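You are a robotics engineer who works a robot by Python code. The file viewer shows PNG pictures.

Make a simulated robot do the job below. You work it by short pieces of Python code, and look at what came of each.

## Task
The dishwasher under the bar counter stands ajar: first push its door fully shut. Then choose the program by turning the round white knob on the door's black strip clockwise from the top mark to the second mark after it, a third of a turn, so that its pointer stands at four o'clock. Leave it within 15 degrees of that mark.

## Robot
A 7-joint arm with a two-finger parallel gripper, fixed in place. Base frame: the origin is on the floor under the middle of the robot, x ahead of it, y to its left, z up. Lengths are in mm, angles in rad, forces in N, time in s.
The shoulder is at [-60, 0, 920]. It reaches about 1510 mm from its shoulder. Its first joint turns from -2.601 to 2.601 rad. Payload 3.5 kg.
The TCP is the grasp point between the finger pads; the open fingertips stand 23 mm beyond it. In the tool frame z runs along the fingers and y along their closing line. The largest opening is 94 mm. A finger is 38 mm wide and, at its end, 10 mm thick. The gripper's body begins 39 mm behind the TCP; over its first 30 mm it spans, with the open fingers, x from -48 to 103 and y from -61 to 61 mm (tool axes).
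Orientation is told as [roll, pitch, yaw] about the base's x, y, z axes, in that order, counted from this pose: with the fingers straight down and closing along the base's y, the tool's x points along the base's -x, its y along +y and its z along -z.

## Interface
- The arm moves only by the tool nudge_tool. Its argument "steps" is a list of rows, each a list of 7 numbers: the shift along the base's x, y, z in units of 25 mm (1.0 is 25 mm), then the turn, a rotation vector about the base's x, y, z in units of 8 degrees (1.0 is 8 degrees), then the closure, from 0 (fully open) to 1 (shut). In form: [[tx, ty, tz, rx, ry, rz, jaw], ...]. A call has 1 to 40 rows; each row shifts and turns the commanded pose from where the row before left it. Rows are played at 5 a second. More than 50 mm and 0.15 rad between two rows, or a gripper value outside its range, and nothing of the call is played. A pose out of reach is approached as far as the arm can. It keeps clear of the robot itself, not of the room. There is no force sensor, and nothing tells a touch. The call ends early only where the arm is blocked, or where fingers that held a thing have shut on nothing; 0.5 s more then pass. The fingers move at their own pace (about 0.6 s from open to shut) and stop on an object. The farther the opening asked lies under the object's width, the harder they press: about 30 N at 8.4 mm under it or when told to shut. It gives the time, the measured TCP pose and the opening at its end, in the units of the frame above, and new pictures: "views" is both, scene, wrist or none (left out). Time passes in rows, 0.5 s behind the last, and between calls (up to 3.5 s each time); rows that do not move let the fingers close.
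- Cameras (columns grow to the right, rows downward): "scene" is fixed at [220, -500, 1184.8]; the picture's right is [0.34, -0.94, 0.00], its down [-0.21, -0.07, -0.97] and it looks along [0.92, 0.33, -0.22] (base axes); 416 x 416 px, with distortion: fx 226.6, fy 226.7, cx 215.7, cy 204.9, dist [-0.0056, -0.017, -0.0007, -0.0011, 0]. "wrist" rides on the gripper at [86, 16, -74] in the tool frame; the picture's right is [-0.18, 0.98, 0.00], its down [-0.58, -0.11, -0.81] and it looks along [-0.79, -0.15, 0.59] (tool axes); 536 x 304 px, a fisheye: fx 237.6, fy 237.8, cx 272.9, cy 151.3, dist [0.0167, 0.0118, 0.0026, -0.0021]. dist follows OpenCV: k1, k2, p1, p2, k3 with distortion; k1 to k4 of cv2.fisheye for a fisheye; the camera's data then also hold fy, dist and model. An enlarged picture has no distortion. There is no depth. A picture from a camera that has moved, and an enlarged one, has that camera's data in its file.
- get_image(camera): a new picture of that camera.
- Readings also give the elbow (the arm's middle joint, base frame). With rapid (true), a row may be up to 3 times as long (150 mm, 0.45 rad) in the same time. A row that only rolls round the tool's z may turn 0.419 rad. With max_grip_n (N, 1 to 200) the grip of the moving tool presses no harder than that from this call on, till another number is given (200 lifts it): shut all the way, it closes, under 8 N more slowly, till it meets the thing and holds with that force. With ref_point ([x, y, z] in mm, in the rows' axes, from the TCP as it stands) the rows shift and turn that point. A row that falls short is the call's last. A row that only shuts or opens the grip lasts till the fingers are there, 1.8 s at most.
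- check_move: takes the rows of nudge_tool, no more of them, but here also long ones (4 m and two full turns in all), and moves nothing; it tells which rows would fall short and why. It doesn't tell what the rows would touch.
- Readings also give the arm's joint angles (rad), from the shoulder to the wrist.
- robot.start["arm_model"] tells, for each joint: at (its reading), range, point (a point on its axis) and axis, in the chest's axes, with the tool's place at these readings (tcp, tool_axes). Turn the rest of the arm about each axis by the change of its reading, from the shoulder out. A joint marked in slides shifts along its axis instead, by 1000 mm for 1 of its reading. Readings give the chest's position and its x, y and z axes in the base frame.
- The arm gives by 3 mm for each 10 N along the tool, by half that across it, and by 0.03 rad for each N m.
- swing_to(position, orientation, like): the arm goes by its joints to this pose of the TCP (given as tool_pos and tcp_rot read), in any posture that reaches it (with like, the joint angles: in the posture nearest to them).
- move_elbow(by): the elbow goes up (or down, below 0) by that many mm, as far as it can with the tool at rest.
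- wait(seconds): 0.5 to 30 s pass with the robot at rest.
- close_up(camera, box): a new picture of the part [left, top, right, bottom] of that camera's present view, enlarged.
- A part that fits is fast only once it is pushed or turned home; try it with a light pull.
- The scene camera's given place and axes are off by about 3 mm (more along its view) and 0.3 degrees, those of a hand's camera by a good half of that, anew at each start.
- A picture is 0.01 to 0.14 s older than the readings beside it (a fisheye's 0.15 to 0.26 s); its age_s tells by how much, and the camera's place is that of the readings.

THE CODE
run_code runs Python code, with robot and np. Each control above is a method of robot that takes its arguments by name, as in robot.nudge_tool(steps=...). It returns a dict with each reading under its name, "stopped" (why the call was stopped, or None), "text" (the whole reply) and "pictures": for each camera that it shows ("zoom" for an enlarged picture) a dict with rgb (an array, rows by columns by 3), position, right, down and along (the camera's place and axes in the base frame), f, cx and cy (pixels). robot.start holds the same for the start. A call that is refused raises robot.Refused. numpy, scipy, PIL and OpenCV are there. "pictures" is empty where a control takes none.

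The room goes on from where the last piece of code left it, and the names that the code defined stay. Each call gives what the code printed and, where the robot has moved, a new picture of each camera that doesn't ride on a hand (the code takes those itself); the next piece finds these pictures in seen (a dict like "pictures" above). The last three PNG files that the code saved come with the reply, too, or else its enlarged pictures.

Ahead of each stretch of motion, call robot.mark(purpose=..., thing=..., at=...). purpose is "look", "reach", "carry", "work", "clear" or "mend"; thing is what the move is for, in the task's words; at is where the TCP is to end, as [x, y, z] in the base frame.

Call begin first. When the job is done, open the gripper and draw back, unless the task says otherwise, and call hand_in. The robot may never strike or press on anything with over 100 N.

Request:
begin()

```text
The code runs in /workdir/runs/start0.
clock: 0.0
tool_pos: [749.1, 99.2, 938.0]
tcp_rot: [-0.002, -0.001, 0.001]
width: 94.0
joint angles: [-0.122, 1.799, 0.147, 0.152, 0.0, -1.799, 0.122]
elbow: [650.9, 91.7, 1086.9]
chest position: [-60.2, 1.0, 920.0]
chest axes: [[1.0, 0.0, 0.0002], [0.0, 1.0, -0.0004], [-0.0002, 0.0004, 1.0]]
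at 0 s; pictures: scene
```

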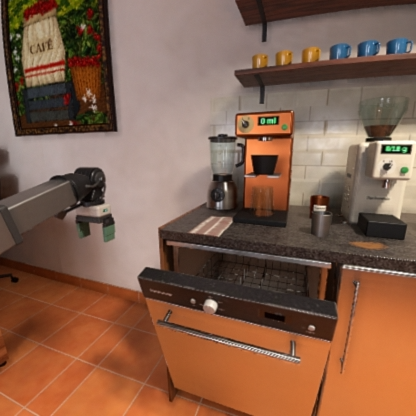

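```python
import pprint
s=robot.start
pprint.pprint({k:v for k,v in s.items() if k!='pictures'})
from PIL import Image
r=robot.get_image(camera='wrist')
print({k:v for k,v in r['pictures']['wrist'].items() if k!='rgb'})
W0=r['pictures']['wrist']
Image.fromarray(W0['rgb']).resize((1072,608)).save('w.png')
r=robot.get_image(camera='scene');S0=r['pictures']['scene']
print({k:v for k,v in S0.items() if k!='rgb'})
r=robot.close_up(camera='scene',box=[125,200,355,416]);Z0=r['pictures']['zoom']
print({k:v for k,v in Z0.items() if k!='rgb'},Z0['rgb'].shape)
Image.fromarray(Z0['rgb']).save('z0.png')
r=robot.close_up(camera='scene',box=[180,280,240,340]);Z1=r['pictures']['zoom']
Image.fromarray(Z1['rgb']).save('z1.png')
```

```text
{'arm_model': {'at': [-0.12217,
                      1.79943,
                      0.14626,
                      0.15149,
                      0.0,
                      -1.79961,
                      0.12217],
               'axis': [[-0.0002, 0.0004, -1.0],
                        [0.1219, -0.9925, -0.0004],
                        [0.9667, 0.1186, 0.2266],
                        [0.9667, 0.1186, 0.2266],
                        [0.9667, 0.1186, 0.2266],
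                        [0.1219, -0.9925, -0.0003],
                        [-0.0003, 0.0003, -1.0]],
               'point': [[0.2, -0.3, -129.1],
                         [0.2, -0.3, 0.9],
                         [547.7, 66.9, 129.2],
                         [713.4, 87.2, 168.1],
                         [713.4, 87.2, 168.1],
                         [810.0, 99.1, 190.7],
                         [810.0, 99.1, 125.7]],
               'range': [[-2.56563, 2.56563],
                         [0.66323, 2.40855],
                         [0.0, 0.40143],
                         [0.0, 0.40143],
                         [-2.86234, 2.86234],
                         [-2.00713, 2.00713],
                         [-3.00197, 3.00197]],
               'slides': [False, False, True, True, False, False, False],
               'tcp': [810.0, 99.1, 18.7],
               'tool_axes': [[-1.0, 0.0, 0.0003],
                             [0.0, 1.0, 0.0003],
                             [-0.0003, 0.0003, -1.0]]},
 'chest axes': [[1.0, 0.0, 0.0002],
                [0.0, 1.0, -0.0004],
                [-0.0002, 0.0004, 1.0]],
 'chest position': [-60.2, 1.0, 920.0],
 'clock': 0.0,
 'elbow': [650.9, 91.7, 1086.9],
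 'joint angles': [-0.122, 1.799, 0.147, 0.152, 0.0, -1.799, 0.122],
 'stopped': None,
 'tcp_rot': [-0.002, -0.001, 0.001],
 'text': 'clock: 0.0\n'
         'tool_pos: [749.1, 99.2, 938.0]\n'
         'tcp_rot: [-0.002, -0.001, 0.001]\n'
         'width: 94.0\n'
         'joint angles: [-0.122, 1.799, 0.147, 0.152, 0.0, -1.799, 0.122]\n'
         'elbow: [650.9, 91.7, 1086.9]\n'
         'chest position: [-60.2, 1.0, 920.0]\n'
         'chest axes: [[1.0, 0.0, 0.0002], [0.0, 1.0, -0.0004], [-0.0002, '
         '0.0004, 1.0]]',
 'tool_pos': [749.1, 99.2, 938.0],
 'width': 94.0}
{'position': array([ 662. ,  116.4, 1010.4]), 'right': array([ 1.843e-01,  9.829e-01, -7.000e-04]), 'down': array([ 0.5814, -0.1085,  0.8064]), 'along': array([ 0.7925, -0.1491, -0.5913]), 'f': 237.6, 'cx': 272.9, 'cy': 151.3, 'fy': 237.8, 'dist': array([ 0.0167,  0.0118,  0.0026, -0.0021]), 'model': 'fisheye', 'age_s': 0.227}
{'position': array([ 220. , -500. , 1184.8]), 'right': array([ 0.335 , -0.9422,  0.    ]), 'down': array([-0.2094, -0.0744, -0.975 ]), 'along': array([ 0.9187,  0.3267, -0.2222]), 'f': 226.6, 'cx': 215.7, 'cy': 204.9, 'fy': 226.7, 'dist': array([-0.0056, -0.017 , -0.0007, -0.0011,  0.    ]), 'model': 'radial', 'age_s': 0.021}
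{'position': array([ 220. , -500. , 1184.8]), 'right': array([ 0.335 , -0.9422,  0.    ]), 'down': array([-0.2094, -0.0744, -0.975 ]), 'along': array([ 0.9187,  0.3267, -0.2222]), 'f': 395.0, 'cx': 161.9, 'cy': 20.0, 'age_s': 0.021} (416, 416, 3)
at 0 s; pictures: w.png, z0.png, z1.png
```

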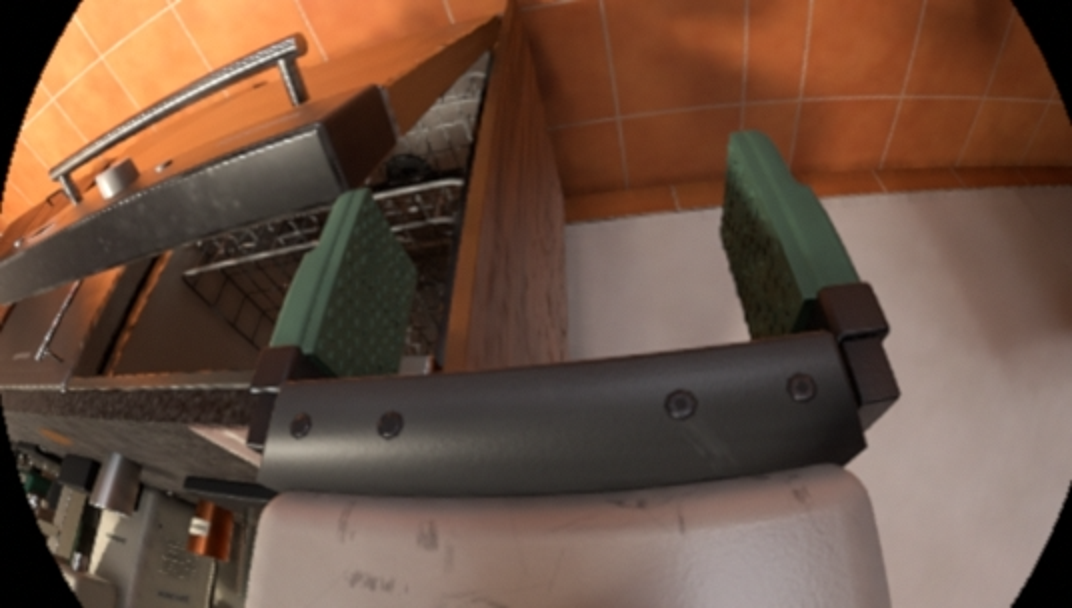

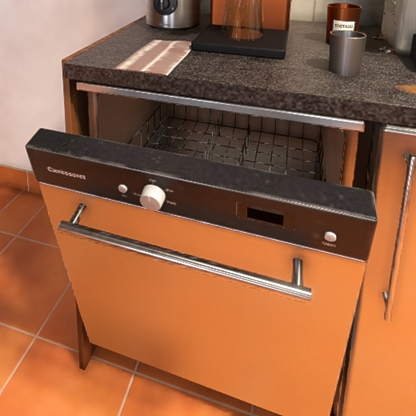

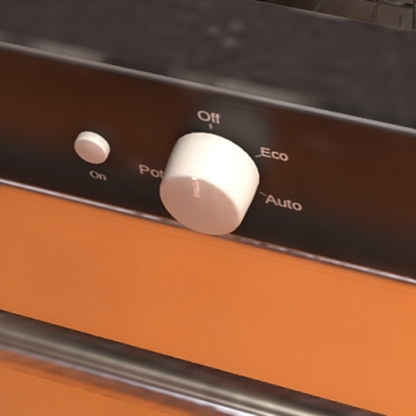

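```python
import cv2
def zoom(cam,box,name=None,scale=2):
    z=robot.close_up(camera=cam,box=box)['pictures']['zoom']
    if name:
        im=Image.fromarray(z['rgb']); im.resize((im.width*scale,im.height*scale),Image.LANCZOS).save(name)
    return z
def ray(p,u,v):
    if 'dist' in p:
        K=np.array([[p['f'],0,p['cx']],[0,p['fy'],p['cy']],[0,0,1]])
        pt=np.array([[[u,v]]],float)
        if p['model']=='fisheye': x,y=cv2.fisheye.undistortPoints(pt,K,np.array(p['dist']))[0,0]
        else: x,y=cv2.undistortPoints(pt,K,np.array(p['dist']))[0,0]
    else: x,y=(u-p['cx'])/p['f'],(v-p['cy'])/p['f']
    d=x*np.array(p['right'])+y*np.array(p['down'])+np.array(p['along'])
    return np.array(p['position'],float),d/np.linalg.norm(d)
def tri(*rays):
    A=np.zeros((3,3));b=np.zeros(3)
    for o,d in rays:
        M=np.eye(3)-np.outer(d,d);A+=M;b+=M@o
    X=np.linalg.solve(A,b)
    return X,[round(float(np.linalg.norm(np.cross(X-o,d))),1) for o,d in rays]
WA=zoom('wrist',[10,50,110,130],'wa.png')
WB=zoom('wrist',[110,0,270,120],'wb.png')
SA=zoom('scene',[130,255,220,345],'sa.png')
for z in (WA,WB,SA): print({k:v for k,v in z.items() if k!='rgb'},z['rgb'].shape)
```

```text
{'position': array([ 662. ,  116.4, 1010.4]), 'right': array([ 1.843e-01,  9.829e-01, -7.000e-04]), 'down': array([ 0.5814, -0.1085,  0.8064]), 'along': array([ 0.7925, -0.1491, -0.5913]), 'f': 262.9, 'cx': 563.6, 'cy': 563.6, 'age_s': 0.227} (536, 536, 3)
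{'position': array([ 662. ,  116.4, 1010.4]), 'right': array([ 1.843e-01,  9.829e-01, -7.000e-04]), 'down': array([ 0.5814, -0.1085,  0.8064]), 'along': array([ 0.7925, -0.1491, -0.5913]), 'f': 570.4, 'cx': 542.7, 'cy': 557.6, 'age_s': 0.227} (536, 536, 3)
{'position': array([ 220. , -500. , 1184.8]), 'right': array([ 0.335 , -0.9422,  0.    ]), 'down': array([-0.2094, -0.0744, -0.975 ]), 'along': array([ 0.9187,  0.3267, -0.2222]), 'f': 1034.9, 'cx': 394.9, 'cy': -229.1, 'age_s': 0.021} (416, 416, 3)
at 0 s; pictures: wa.png, wb.png, sa.png
```

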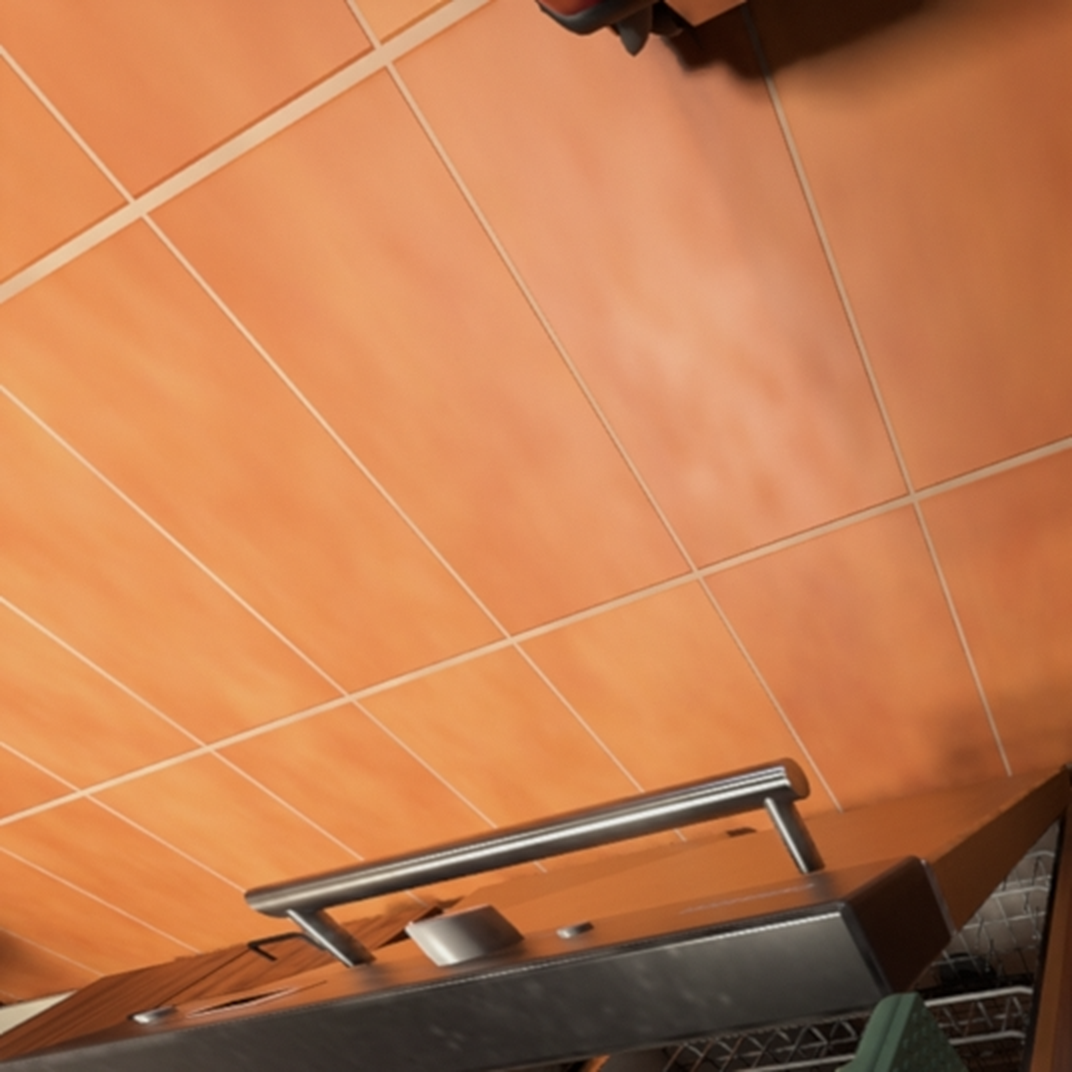

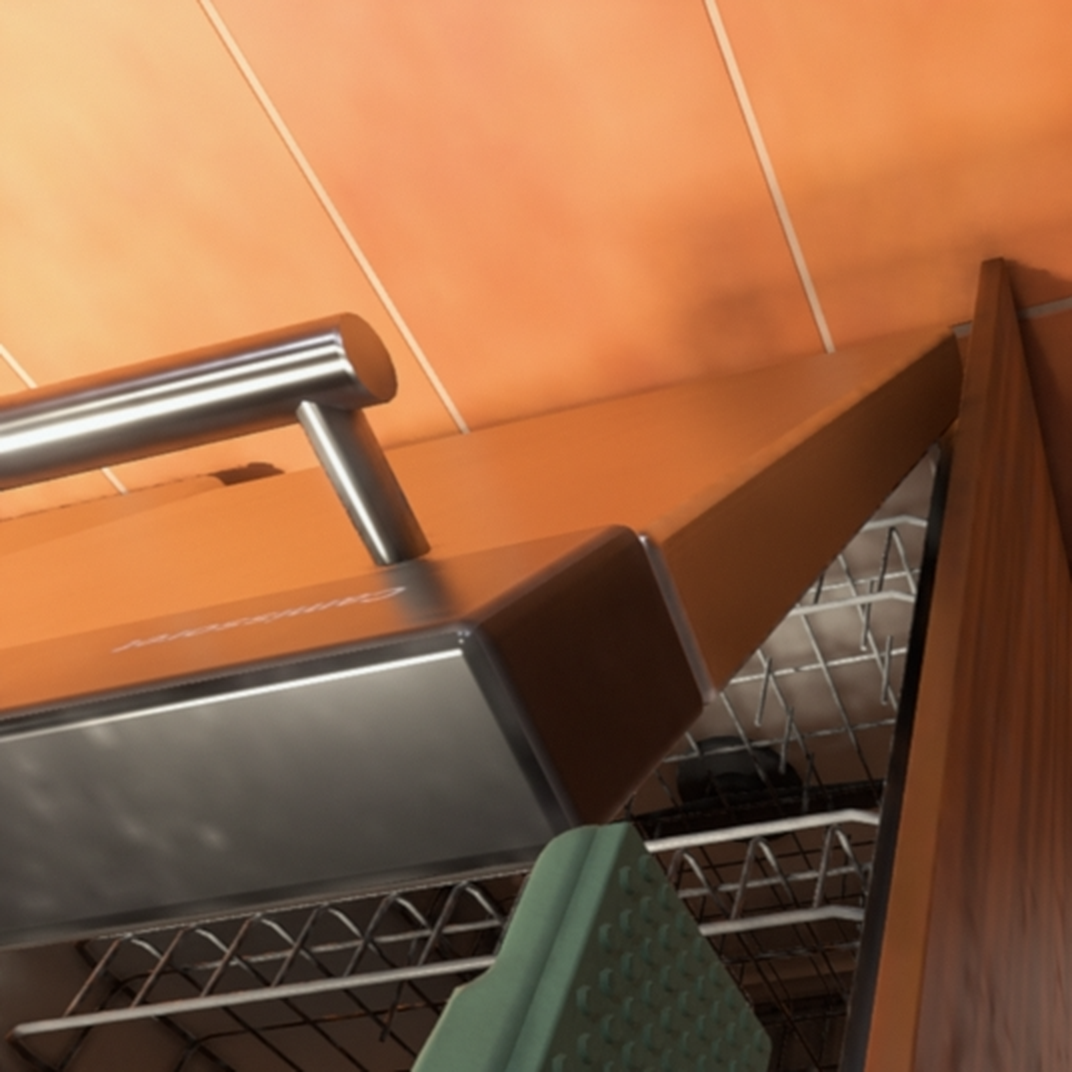

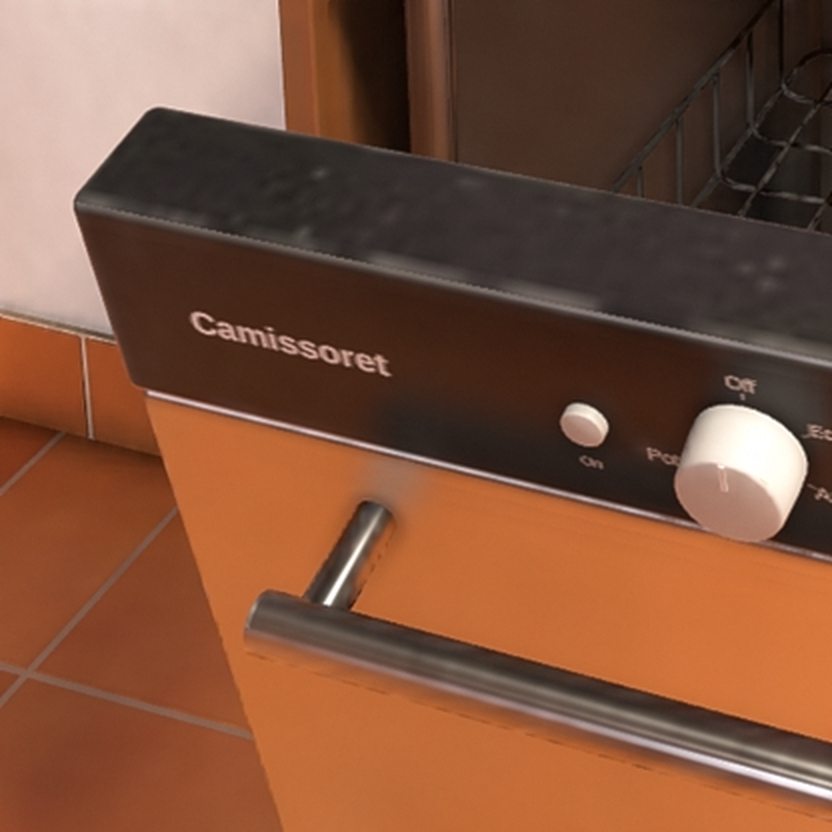

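```python
def R2(p,u,v,s=2): return ray(p,(u+.5)/s-.5,(v+.5)/s-.5)
print('TL front',tri(R2(SA,76,205),R2(WB,468,625)))
print('strip BL',tri(R2(SA,135,388),R2(WB,628,528)))
print('handle L end',tri(R2(SA,256,618),R2(WB,368,358)))
print('On btn',tri(R2(SA,582,428),R2(WA,574,928)))
print('knob face',tri(R2(SA,729,496),R2(WA,447,915)))
print('text C',tri(R2(SA,191,322),R2(WB,405,589)))
print('text t',tri(R2(SA,390,368),R2(WB,120,645)))
SB=zoom('scene',[265,280,355,370],'sb.png')
SC=zoom('scene',[145,340,221,416],'sc.png')
SD=zoom('scene',[150,210,220,280],'sd.png')
```

```text
TL front (array([766.62231008, -33.82211861, 788.21555473]), [0.2, 0.2])
strip BL (array([790.89016188, -34.0845734 , 698.62049555]), [0.9, 0.9])
handle L end (array([ 755.12386827, -107.75652739,  646.52336777]), [0.7, 0.7])
On btn (array([ 775.45074909, -228.34983242,  739.19566172]), [0.8, 0.8])
knob face (array([ 755.89103702, -288.46318286,  741.36157066]), [0.4, 0.4])
text C (array([775.96271701, -72.73473798, 744.17389868]), [0.5, 0.5])
text t (array([ 776.39953939, -154.00616217,  743.60902218]), [0.2, 0.2])
at 0 s; pictures: sb.png, sc.png, sd.png
```

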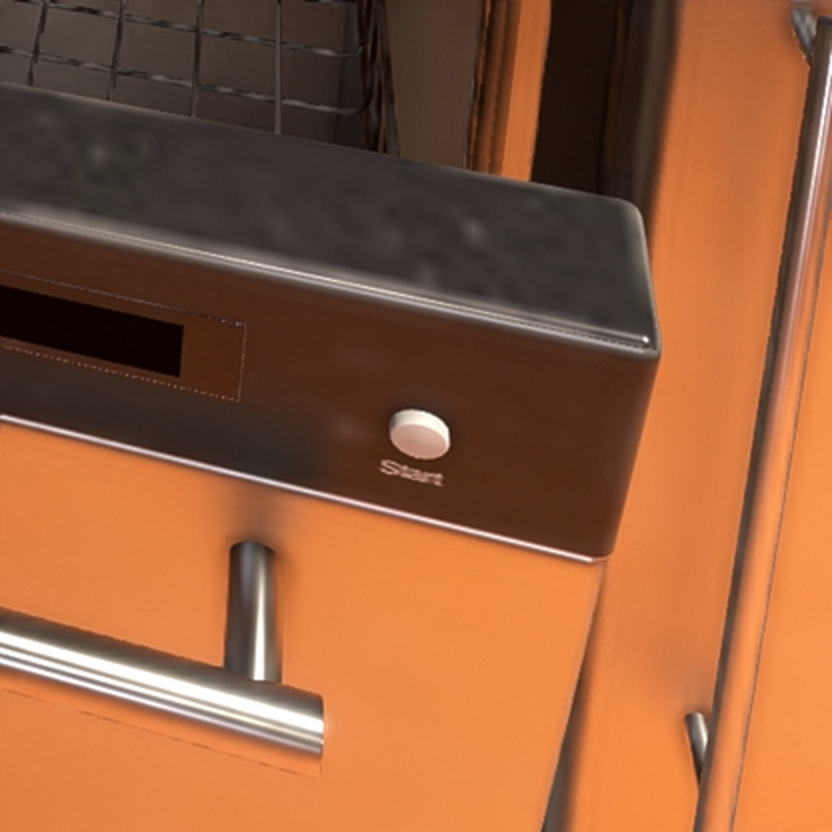

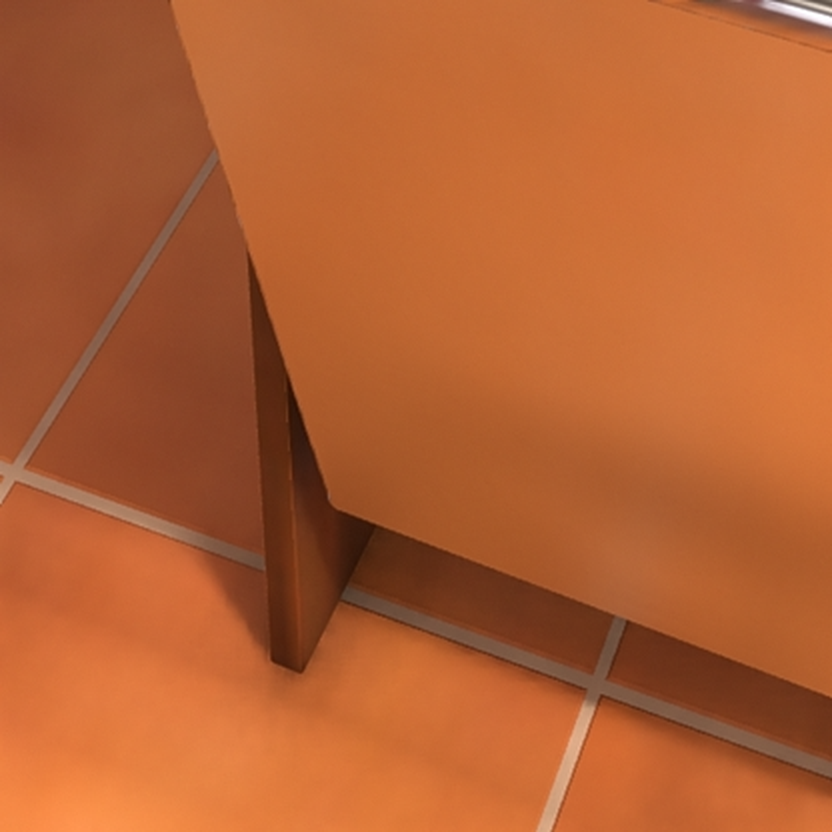

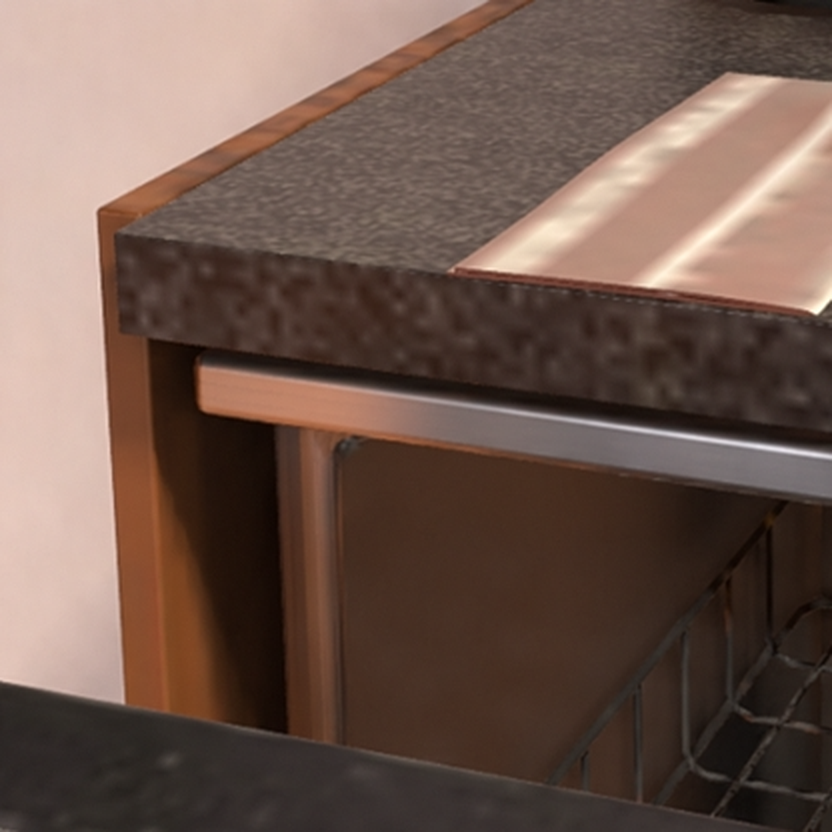

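```python
def onplane(r,n,c):
    o,d=r;n=np.array(n,float);return o+d*(c-n@o)/(n@d)
print('door BL',tri(R2(SC,331,506),R2(WB,950,328)))
print('panel foot R',tri(R2(SC,302,672),R2(WB,983,261)),onplane(R2(SC,302,672),[0,0,1],0))
print('panel foot L',tri(R2(SC,272,661),R2(WB,1003,257)),onplane(R2(SC,272,661),[0,0,1],0))
print('start btn',tri(R2(SB,419,437),R2(WA,151,1014)))
print('handle R end',tri(R2(SB,323,728),R2(WA,250,900)))
print('TR',onplane(R2(SB,661,352),[0,0,1],788.2))
print('TL back',onplane(R2(SA,153,108),[0,1,0],-34))
WC=zoom('wrist',[60,150,260,260],'wc.png')
WD=zoom('wrist',[190,150,250,200],'wd.png')
SE=zoom('scene',[300,230,416,346],'se.png')
```

```text
door BL (array([952.23797968, -33.90658579, 102.90270375]), [1.7, 1.7])
panel foot R (array([948.56215406, -15.26121779,   1.03993856]), [0.8, 0.8]) [948.35410964 -14.51588405   0.        ]
panel foot L (array([9.48419178e+02, 1.54368926e-01, 1.16685363e+00]), [1.3, 1.3]) [947.81447613   1.14745573   0.        ]
start btn (array([ 775.1307869 , -567.76119188,  741.4793995 ]), [1.1, 1.1])
handle R end (array([ 751.21218747, -547.66154135,  653.03088466]), [0.6, 0.6])
TR [ 770.87543107 -624.89135746  788.2       ]
TL back [812.44508186 -34.         803.01527369]
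at 0 s; pictures: wc.png, wd.png, se.png
```

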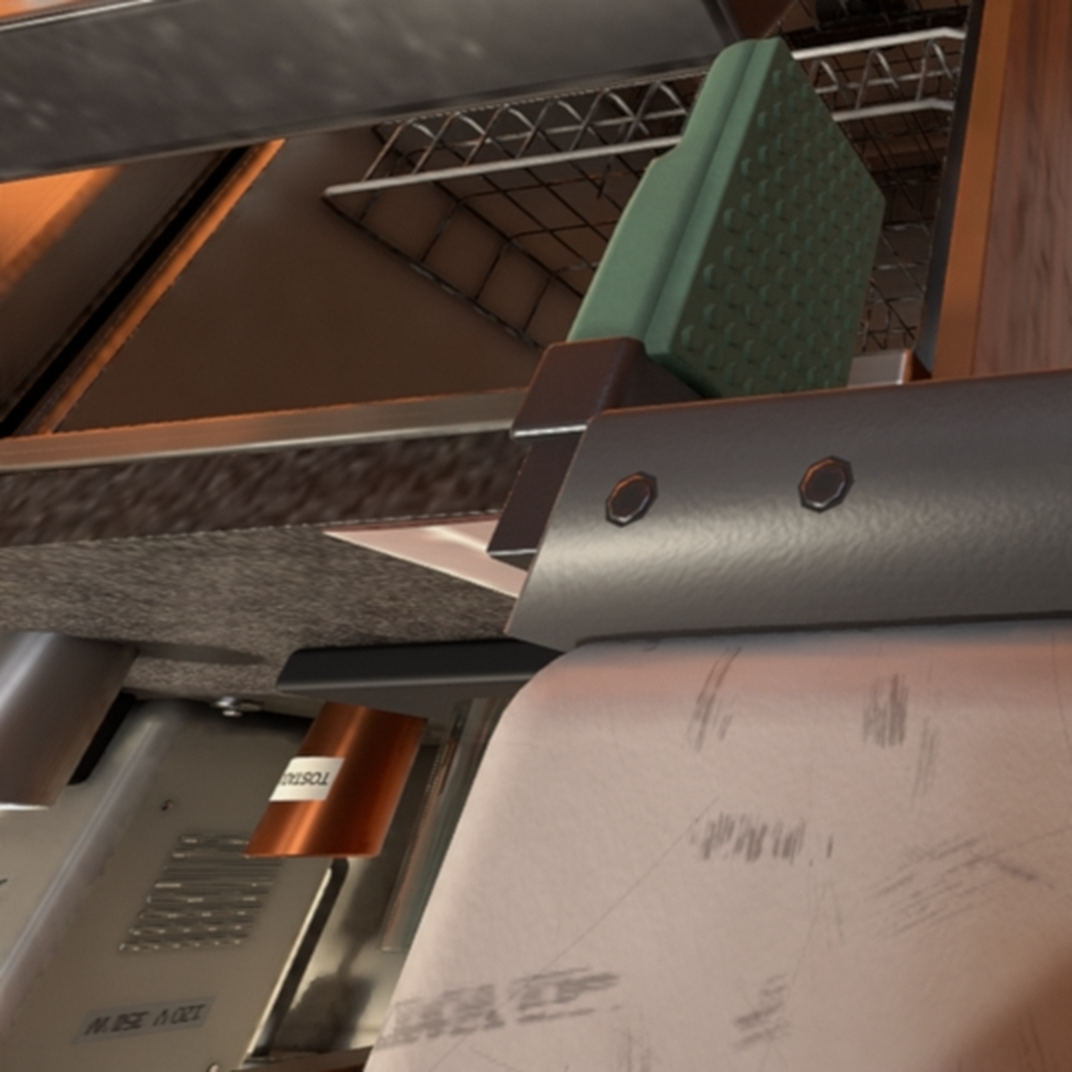

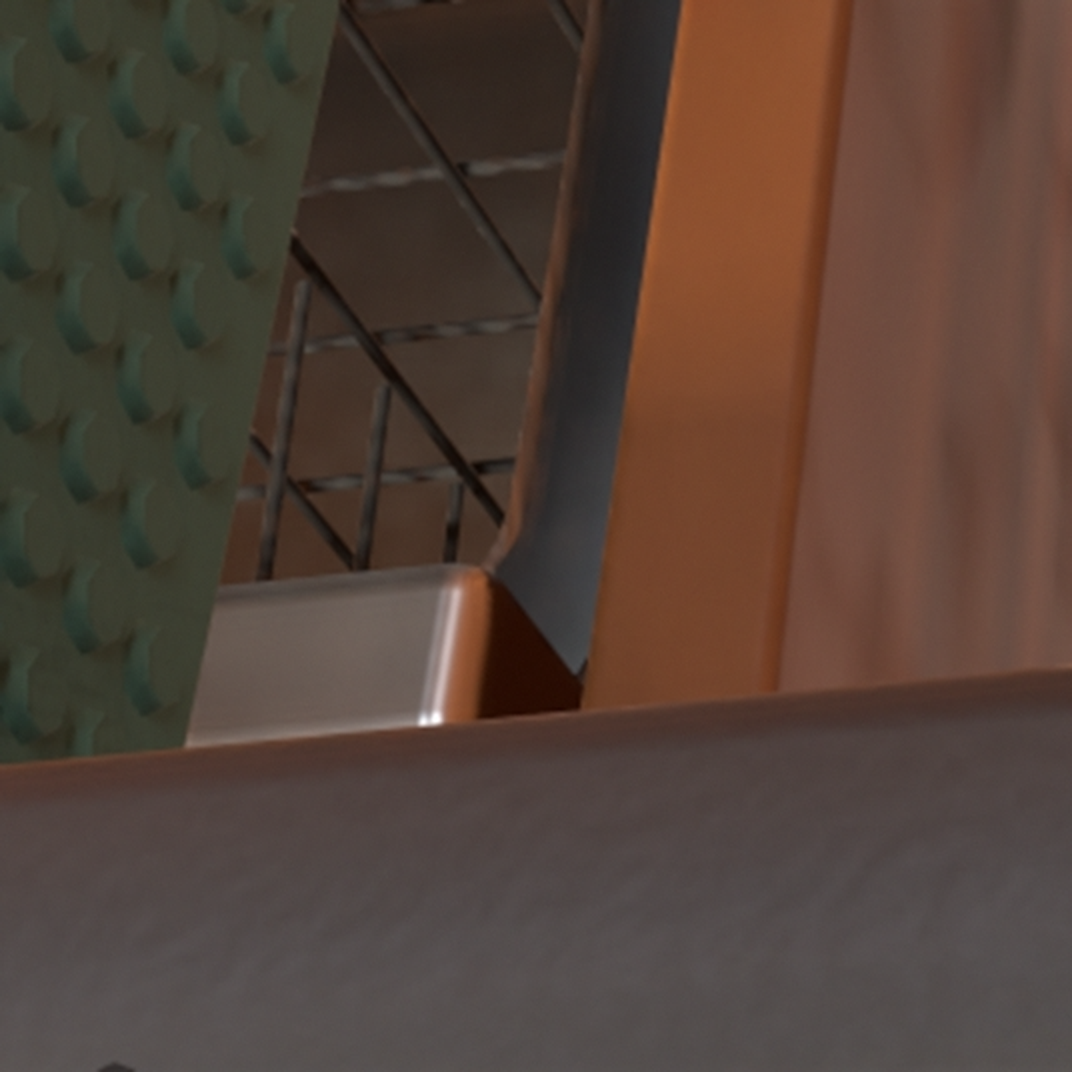

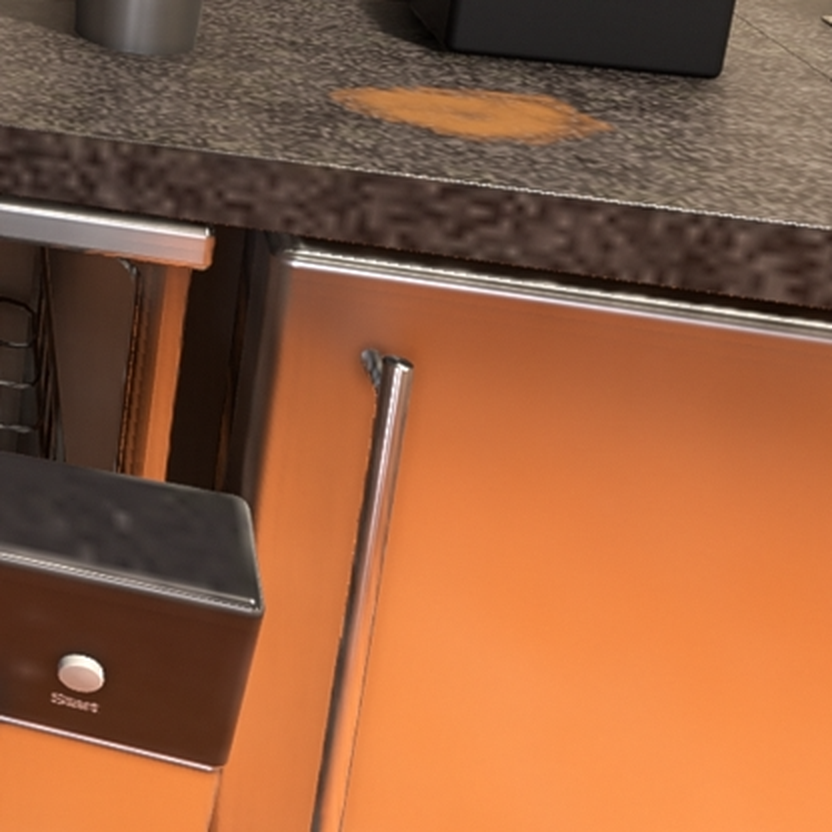

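```python
print('rail BL',tri(R2(SD,199,411),R2(WD,484,570)))
print('towel corner',tri(R2(SD,817,313),R2(WC,328,533)))
for nm,uv in dict(ctop=(116,232),cbot=(120,333),ptop=(98,211)).items():
    print(nm,[onplane(R2(SD,*uv),[1,0,0],x).round(1) for x in (923,930,948)])
print(onplane(R2(SE,211,268),[1,0,0],949))
K0=zoom('scene',[192,290,228,326],'k0.png')
K1=zoom('wrist',[42,74,92,104],'k1.png')
print(K0['f'],K1['f'])
```

```text
rail BL (array([956.65665111, -29.66230551, 828.24685434]), [1.0, 1.0])
towel corner (array([ 935.85795305, -257.17386614,  899.84629583]), [1.2, 1.2])
ctop [array([923. , -23.3, 901.1]), array([930. , -18.6, 898.2]), array([948. ,  -6.4, 891. ])]
cbot [array([923. , -22.6, 866.5]), array([930. , -17.9, 863.4]), array([948. ,  -5.6, 855.2])]
ptop [array([923. , -17. , 907.4]), array([930. , -12.2, 904.7]), array([9.480e+02, 2.000e-01, 8.976e+02])]
[ 949.         -624.53961995  833.40377089]
2597.6 1038.4
at 0 s; pictures: k0.png, k1.png
```

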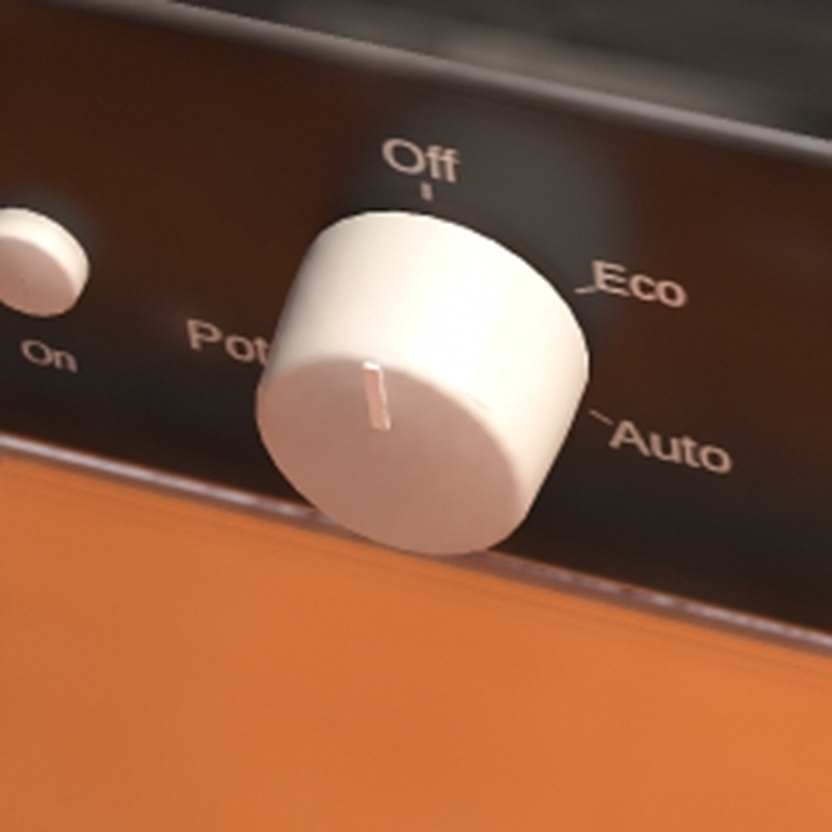

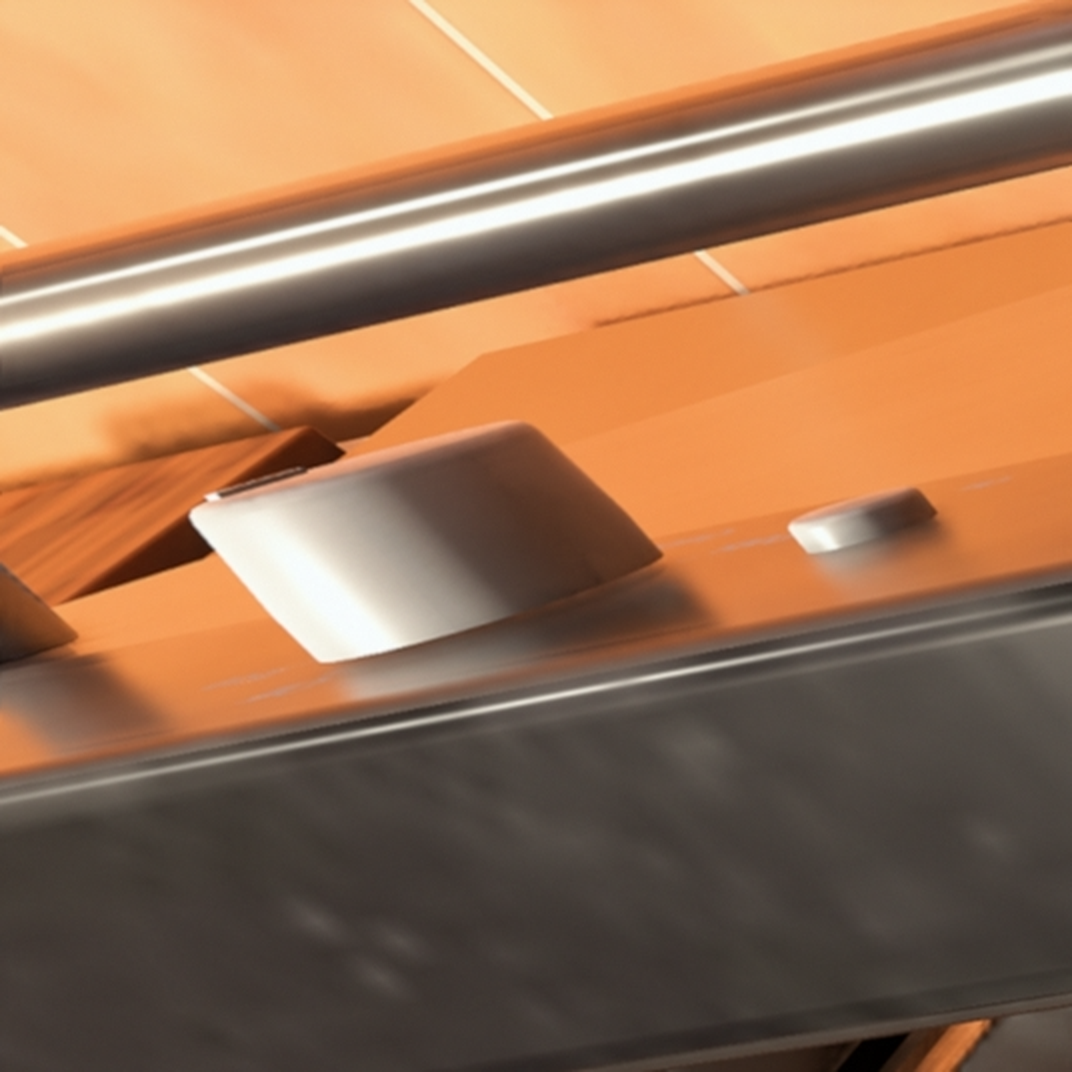

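```python
from scipy.spatial.transform import Rotation as Rot, Slerp
from scipy.optimize import least_squares
print('ptr tip',tri(R2(K0,371,365),R2(K1,208,496)),'ptr in',tri(R2(K0,381,430),R2(K1,303,468)))
th=np.radians(15.15); n=np.array([-np.cos(th),0,-np.sin(th)]); c=n@np.array([776.2,0,743.9])
for nm,p,uv in (('off',K0,(427,190)),('eco',K0,(587,289)),('auto',K0,(602,417)),('dispR',SB,(245,360))): print(nm,onplane(R2(p,*uv),n,c).round(1))
print('dispL',onplane(ray(Z0,236,209),n,c))
print('knob L/R',onplane(R2(K0,258,420),n,c+22.5),onplane(R2(K0,524,490),n,c+22.5))
RB=np.diag([-1.,1,-1])
def Rof(rpy): return Rot.from_euler('xyz',rpy).as_matrix()@RB
def Rt(phi): return Rot.from_rotvec([np.radians(phi),0,0]).as_matrix()@Rot.from_rotvec([0,-np.pi/2,0]).as_matrix()@RB
am=s['arm_model']
def fk(q):
    p=np.array(am['tcp']);R=np.array(am['tool_axes']).T
    for i in range(6,-1,-1):
        a=np.array(am['axis'][i]);a=a/np.linalg.norm(a);d=q[i]-am['at'][i]
        if am['slides'][i]: p=p+a*1000*d
        else:
            M=Rot.from_rotvec(a*d).as_matrix();o=np.array(am['point'][i]);p=o+M@(p-o);R=M@R
    return p+np.array(s['chest position']),R
def ik(p,R,q0):
    def f(q):
        pp,RR=fk(q);return np.r_[(pp-p)/100,Rot.from_matrix(RR@R.T).as_rotvec(),0.1*(q[2]-q[3])]
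    return least_squares(f,q0).x
cmdP=np.array(s['tool_pos'],float);cmdR=Rof(s['tcp_rot'])
def rows_of(path,P=None,R=None):
    P=cmdP if P is None else P;R=cmdR if R is None else R;rows=[]
    for p,r,j in path:
        rows.append([*((p-P)/25),*(Rot.from_matrix(r@R.T).as_rotvec()/np.radians(8)),float(j)]);P,R=p,r
    return [[float(x) for x in r] for r in rows]
def ease(N,a=0.25):
    t=(np.arange(N)+.5)/N;v=np.minimum(1,np.minimum(t,1-t)/a);return np.cumsum(v)/v.sum()
def bez(C,t):
    C=[np.array(c,float) for c in C]
    while len(C)>1: C=[(1-t)*a+t*b for a,b in zip(C,C[1:])]
    return C[0]
sl=Slerp([0,1],Rot.from_matrix([cmdR,Rt(90)]))
path1=[(bez([cmdP,[690,-110,930],[620,-375,760],[728,-375,744]],t),sl(min(1,t)).as_matrix(),min(1,t*1.5)) for t in ease(22)]
rows1=rows_of(path1)
q=np.array(am['at'])
G=np.array([[x,y,z] for x in(-19,19) for y in(-57,0,57) for z in (23,)]+[[x,y,z] for x in(-48,0,110) for y in(-65,0,65) for z in (-39,-100)])
for (p,r,j),row in zip(path1,rows1):
    q=ik(p,r,q);g=p+G@r.T
    print(p.round(),q.round(2),'maxx',g[:,0].max().round(),'minz',g[:,2].min().round(),(np.linalg.norm(row[:3])*25).round(),(np.linalg.norm(row[3:6])*np.radians(8)).round(3))
print(robot.check_move(steps=rows1)['text'])
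```

```text
ptr tip (array([ 749.82383837, -288.57034186,  757.40464652]), [0.5, 0.5]) ptr in (array([ 752.92098575, -288.62119786,  745.85545501]), [0.5, 0.5])
off [ 769.5 -288.4  768.5]
eco [ 772.7 -309.   757. ]
auto [ 779.  -309.   733.7]
dispR [ 773.5 -518.4  753.7]
dispL [ 774.0484055  -428.11608454  751.84658494]
knob L/R [ 753.40395014 -271.29679994  742.00126556] [ 753.68635074 -307.2790282   740.95826218]
[748.  96. 938.] [-0.12  1.8   0.15  0.15  0.   -1.79  0.12] maxx 796.0 minz 914.0 4.0 0.012
[745.  85. 937.] [-0.1   1.8   0.14  0.14  0.02 -1.77  0.13] maxx 794.0 minz 912.0 11.0 0.035
[740.  68. 936.] [-0.07  1.8   0.14  0.14  0.05 -1.74  0.14] maxx 789.0 minz 908.0 18.0 0.058
[733.  43. 932.] [-0.03  1.8   0.13  0.13  0.09 -1.68  0.15] maxx 783.0 minz 901.0 26.0 0.081
[725.  11. 926.] [ 0.02  1.8   0.12  0.12  0.15 -1.62  0.17] maxx 774.0 minz 891.0 34.0 0.104
[714. -29. 917.] [ 0.09  1.78  0.1   0.1   0.23 -1.53  0.17] maxx 763.0 minz 876.0 42.0 0.127
[704. -69. 905.] [ 0.16  1.76  0.09  0.09  0.31 -1.45  0.17] maxx 751.0 minz 860.0 42.0 0.127
[ 695. -107.  891.] [ 0.23  1.74  0.08  0.08  0.39 -1.36  0.16] maxx 738.0 minz 842.0 42.0 0.127
[ 687. -145.  876.] [ 0.29  1.71  0.08  0.08  0.48 -1.28  0.14] maxx 732.0 minz 823.0 41.0 0.127
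[ 681. -182.  860.] [ 0.36  1.67  0.07  0.07  0.58 -1.2   0.11] maxx 727.0 minz 804.0 40.0 0.127
[ 676. -216.  844.] [ 0.42  1.63  0.07  0.07  0.69 -1.12  0.08] maxx 723.0 minz 784.0 39.0 0.127
[ 673. -249.  828.] [ 0.47  1.58  0.07  0.07  0.81 -1.04  0.04] maxx 720.0 minz 766.0 36.0 0.127
[ 672. -278.  811.] [ 0.51  1.54  0.07  0.07  0.93 -0.97 -0.  ] maxx 718.0 minz 745.0 34.0 0.127
[ 673. -305.  796.] [ 0.54  1.5   0.07  0.07  1.06 -0.91 -0.05] maxx 717.0 minz 726.0 31.0 0.127
[ 677. -328.  782.] [ 0.57  1.46  0.08  0.08  1.2  -0.84 -0.11] maxx 718.0 minz 709.0 27.0 0.127
[ 683. -346.  769.] [ 0.58  1.42  0.08  0.08  1.35 -0.78 -0.17] maxx 722.0 minz 695.0 24.0 0.127
[ 693. -361.  758.] [ 0.58  1.39  0.09  0.09  1.51 -0.72 -0.23] maxx 727.0 minz 686.0 20.0 0.127
[ 704. -369.  752.] [ 0.58  1.36  0.09  0.09  1.65 -0.68 -0.3 ] maxx 734.0 minz 681.0 15.0 0.104
[ 713. -373.  747.] [ 0.57  1.35  0.1   0.1   1.77 -0.64 -0.35] maxx 741.0 minz 679.0 11.0 0.081
[ 721. -375.  745.] [ 0.56  1.34  0.1   0.1   1.87 -0.61 -0.4 ] maxx 746.0 minz 678.0 8.0 0.058
[ 726. -375.  744.] [ 0.55  1.33  0.1   0.1   1.92 -0.6  -0.43] maxx 750.0 minz 679.0 5.0 0.035
[ 728. -375.  744.] [ 0.55  1.33  0.1   0.1   1.94 -0.59 -0.44] maxx 751.0 minz 679.0 2.0 0.012
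every row is in reach
at 0 s; pictures: scene
```

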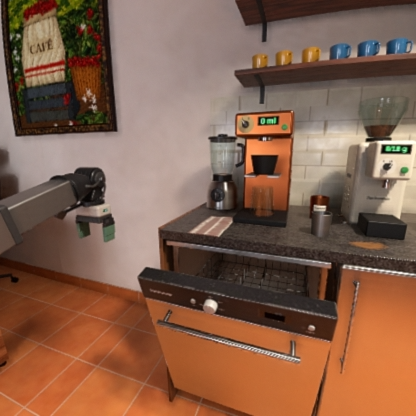

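```python
def play(path,views='none',**kw):
    global cmdP,cmdR
    r=robot.nudge_tool(steps=rows_of(path),views=views,**kw)
    cmdP,cmdR=path[-1][0].copy(),path[-1][1].copy()
    print(r['text']);print('stopped',r['stopped'],'cmd',cmdP.round(1),'err',(np.array(r['tool_pos'])-cmdP).round(1),'rot err deg',np.degrees(Rot.from_matrix(Rof(r['tcp_rot'])@cmdR.T).as_rotvec()).round(2))
    return r
robot.mark(purpose='reach',thing='dishwasher door',at=[728,-375,744])
r=play(path1,views='wrist')
W1=r['pictures']['wrist'];Image.fromarray(W1['rgb']).resize((1072,608),Image.LANCZOS).save('w.png')
```

```text
clock: 5.3
tool_pos: [728.0, -374.4, 743.3]
tcp_rot: [1.572, -0.001, -1.572]
width: 0.0
joint angles: [0.546, 1.332, 0.099, 0.103, 1.943, -0.59, -0.438]
elbow: [471.2, -324.9, 769.1]
joints allow a turn about the tool's z of: [3.316, -2.443]
chest position: [-60.6, 0.7, 919.7]
chest axes: [[1.0, 0.0, 0.0003], [0.0, 1.0, 0.0004], [-0.0003, -0.0004, 1.0]]
stopped None cmd [ 728. -375.  744.] err [ 0.   0.6 -0.7] rot err deg [-0.06 -0.07 -0.07]
at 5 s; pictures: scene, w.png
```

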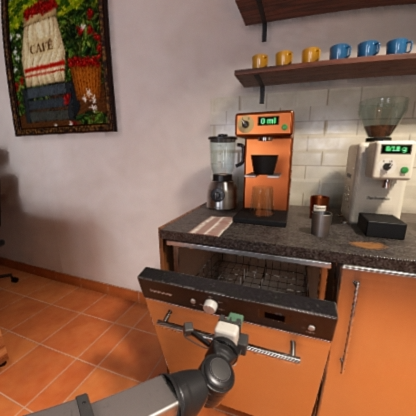

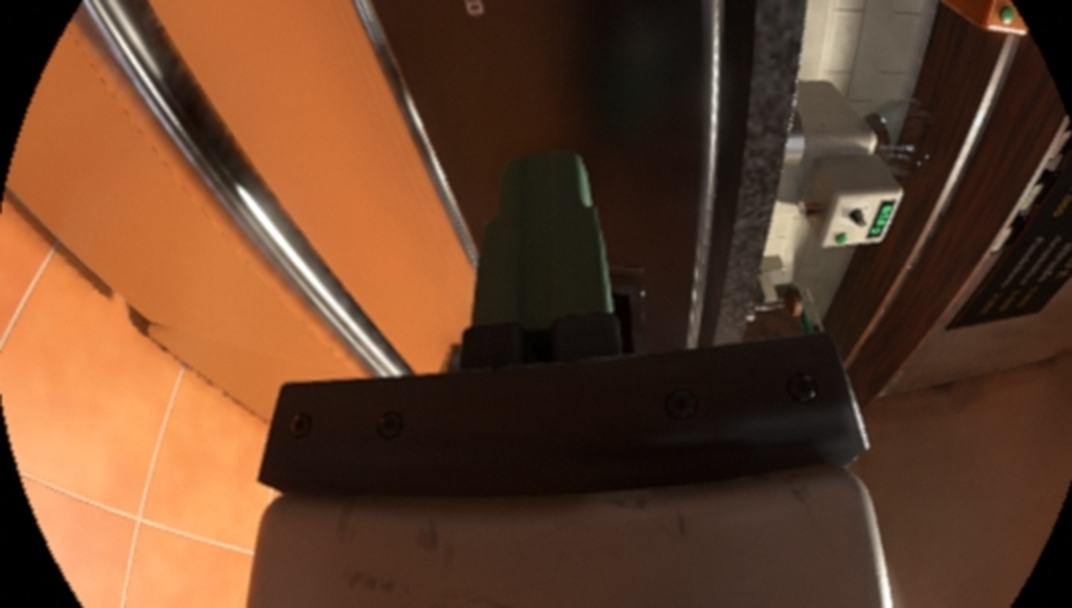

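```python
def zarc(xt):
    Rr=np.hypot(220,629);x=max(xt+23,776);return 115+np.sqrt(Rr**2-(996-x)**2)
v=np.array([4,7,7,7,9,12,14,15,15,15,15,15,14,12,10,8,7,6,5,4,3,2],float)
xs=728+np.cumsum(v)/v.sum()*(931-728)
path2=[(np.array([x,-375,zarc(x)]),Rt(90),1) for x in xs]
print(robot.check_move(steps=rows_of(path2))['text'])
robot.mark(purpose='work',thing='dishwasher door',at=[float(a) for a in path2[-1][0]])
r=play(path2,views='wrist')
W2=r['pictures']['wrist'];Image.fromarray(W2['rgb']).resize((1072,608),Image.LANCZOS).save('w.png')
SF=zoom('scene',[150,215,220,285],'sf.png')
SG=zoom('scene',[290,240,370,320],'sg.png')
```

```text
every row is in reach
clock: 9.9
tool_pos: [926.8, -374.7, 779.5]
tcp_rot: [1.572, -0.001, -1.572]
width: 0.0
joint angles: [0.431, 1.417, 0.182, 0.185, 1.892, -0.456, -0.356]
elbow: [664.9, -331.8, 796.9]
joints allow a turn about the tool's z of: [3.316, -2.618]
chest position: [-60.8, 0.7, 919.7]
chest axes: [[1.0, -0.0001, 0.0004], [0.0001, 1.0, 0.0004], [-0.0004, -0.0004, 1.0]]
stopped None cmd [ 931. -375.  780.] err [-4.2  0.3 -0.5] rot err deg [-0.06 -0.07 -0.07]
at 10 s; pictures: scene, w.png, sf.png, sg.png
```

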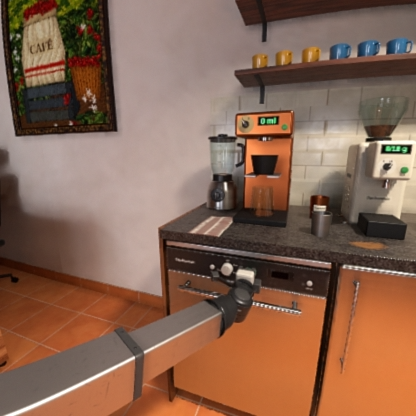

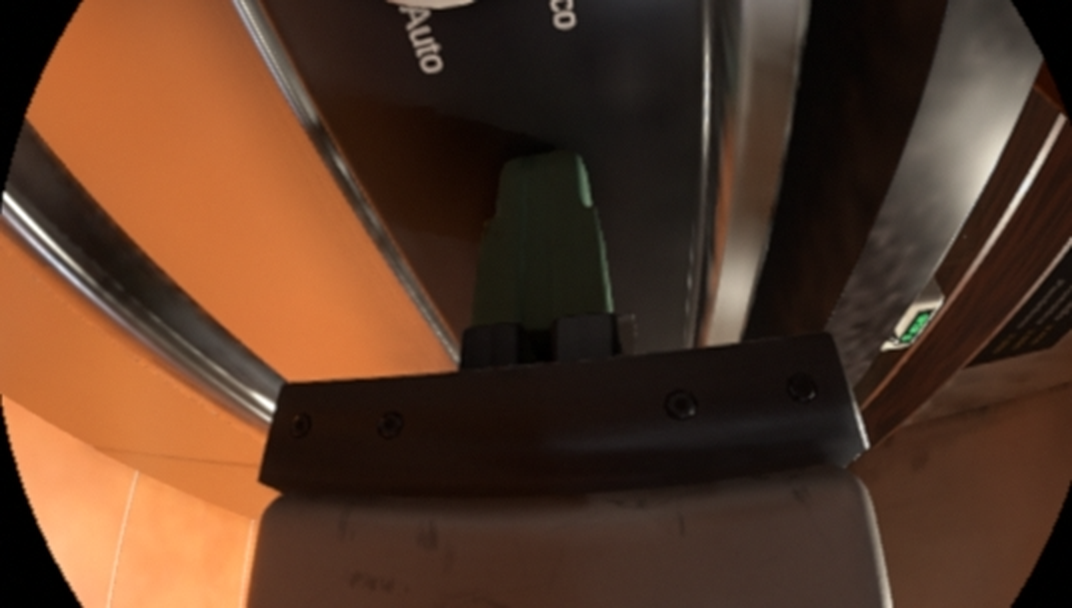

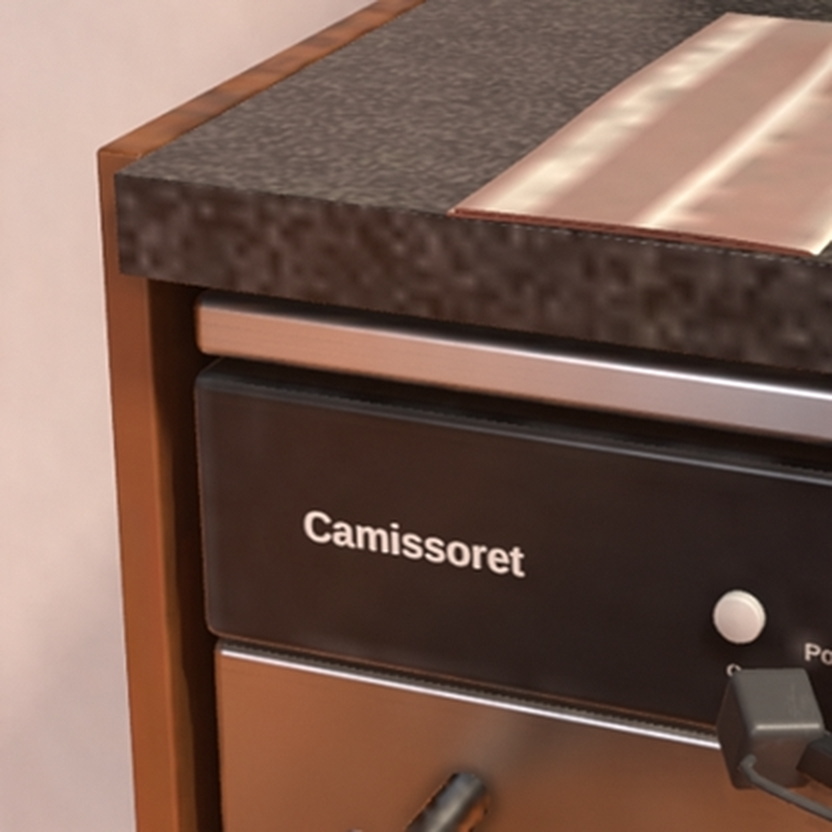

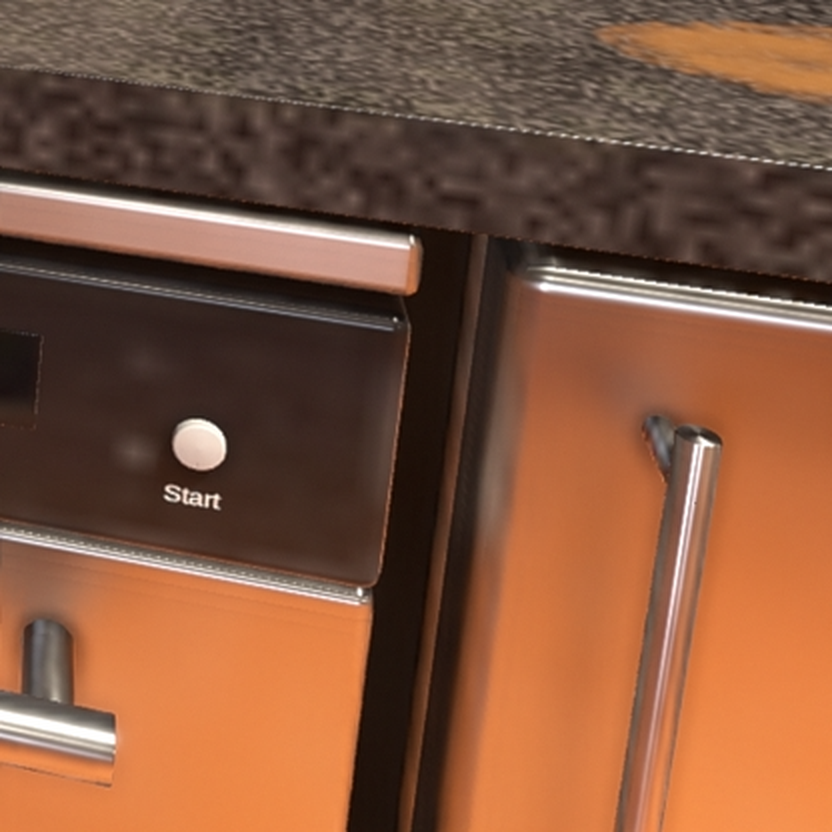

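```python
print('TL',onplane(R2(SF,196,378),[0,1,0],-33.8))
print('strip BL',onplane(R2(SF,208,634),[0,1,0],-34.0))
print('C',onplane(R2(SF,304,524),[0,1,0],-72.7))
print('rail BL',onplane(R2(SF,199,351),[0,1,0],-31.8),onplane(R2(SF,199,351),[0,1,0],-29.8))
SH=zoom('scene',[145,340,221,416],'sh.png')
WE=zoom('wrist',[320,40,440,160],'we.png')
```

```text
TL [946.87440964 -33.8        822.09832436]
strip BL [945.78842977 -34.         728.74521688]
C [946.74617591 -72.7        775.55028549]
rail BL [952.66299841 -31.8        829.18836973] [955.79269938 -29.8        827.66931108]
at 10 s; pictures: sh.png, we.png
```

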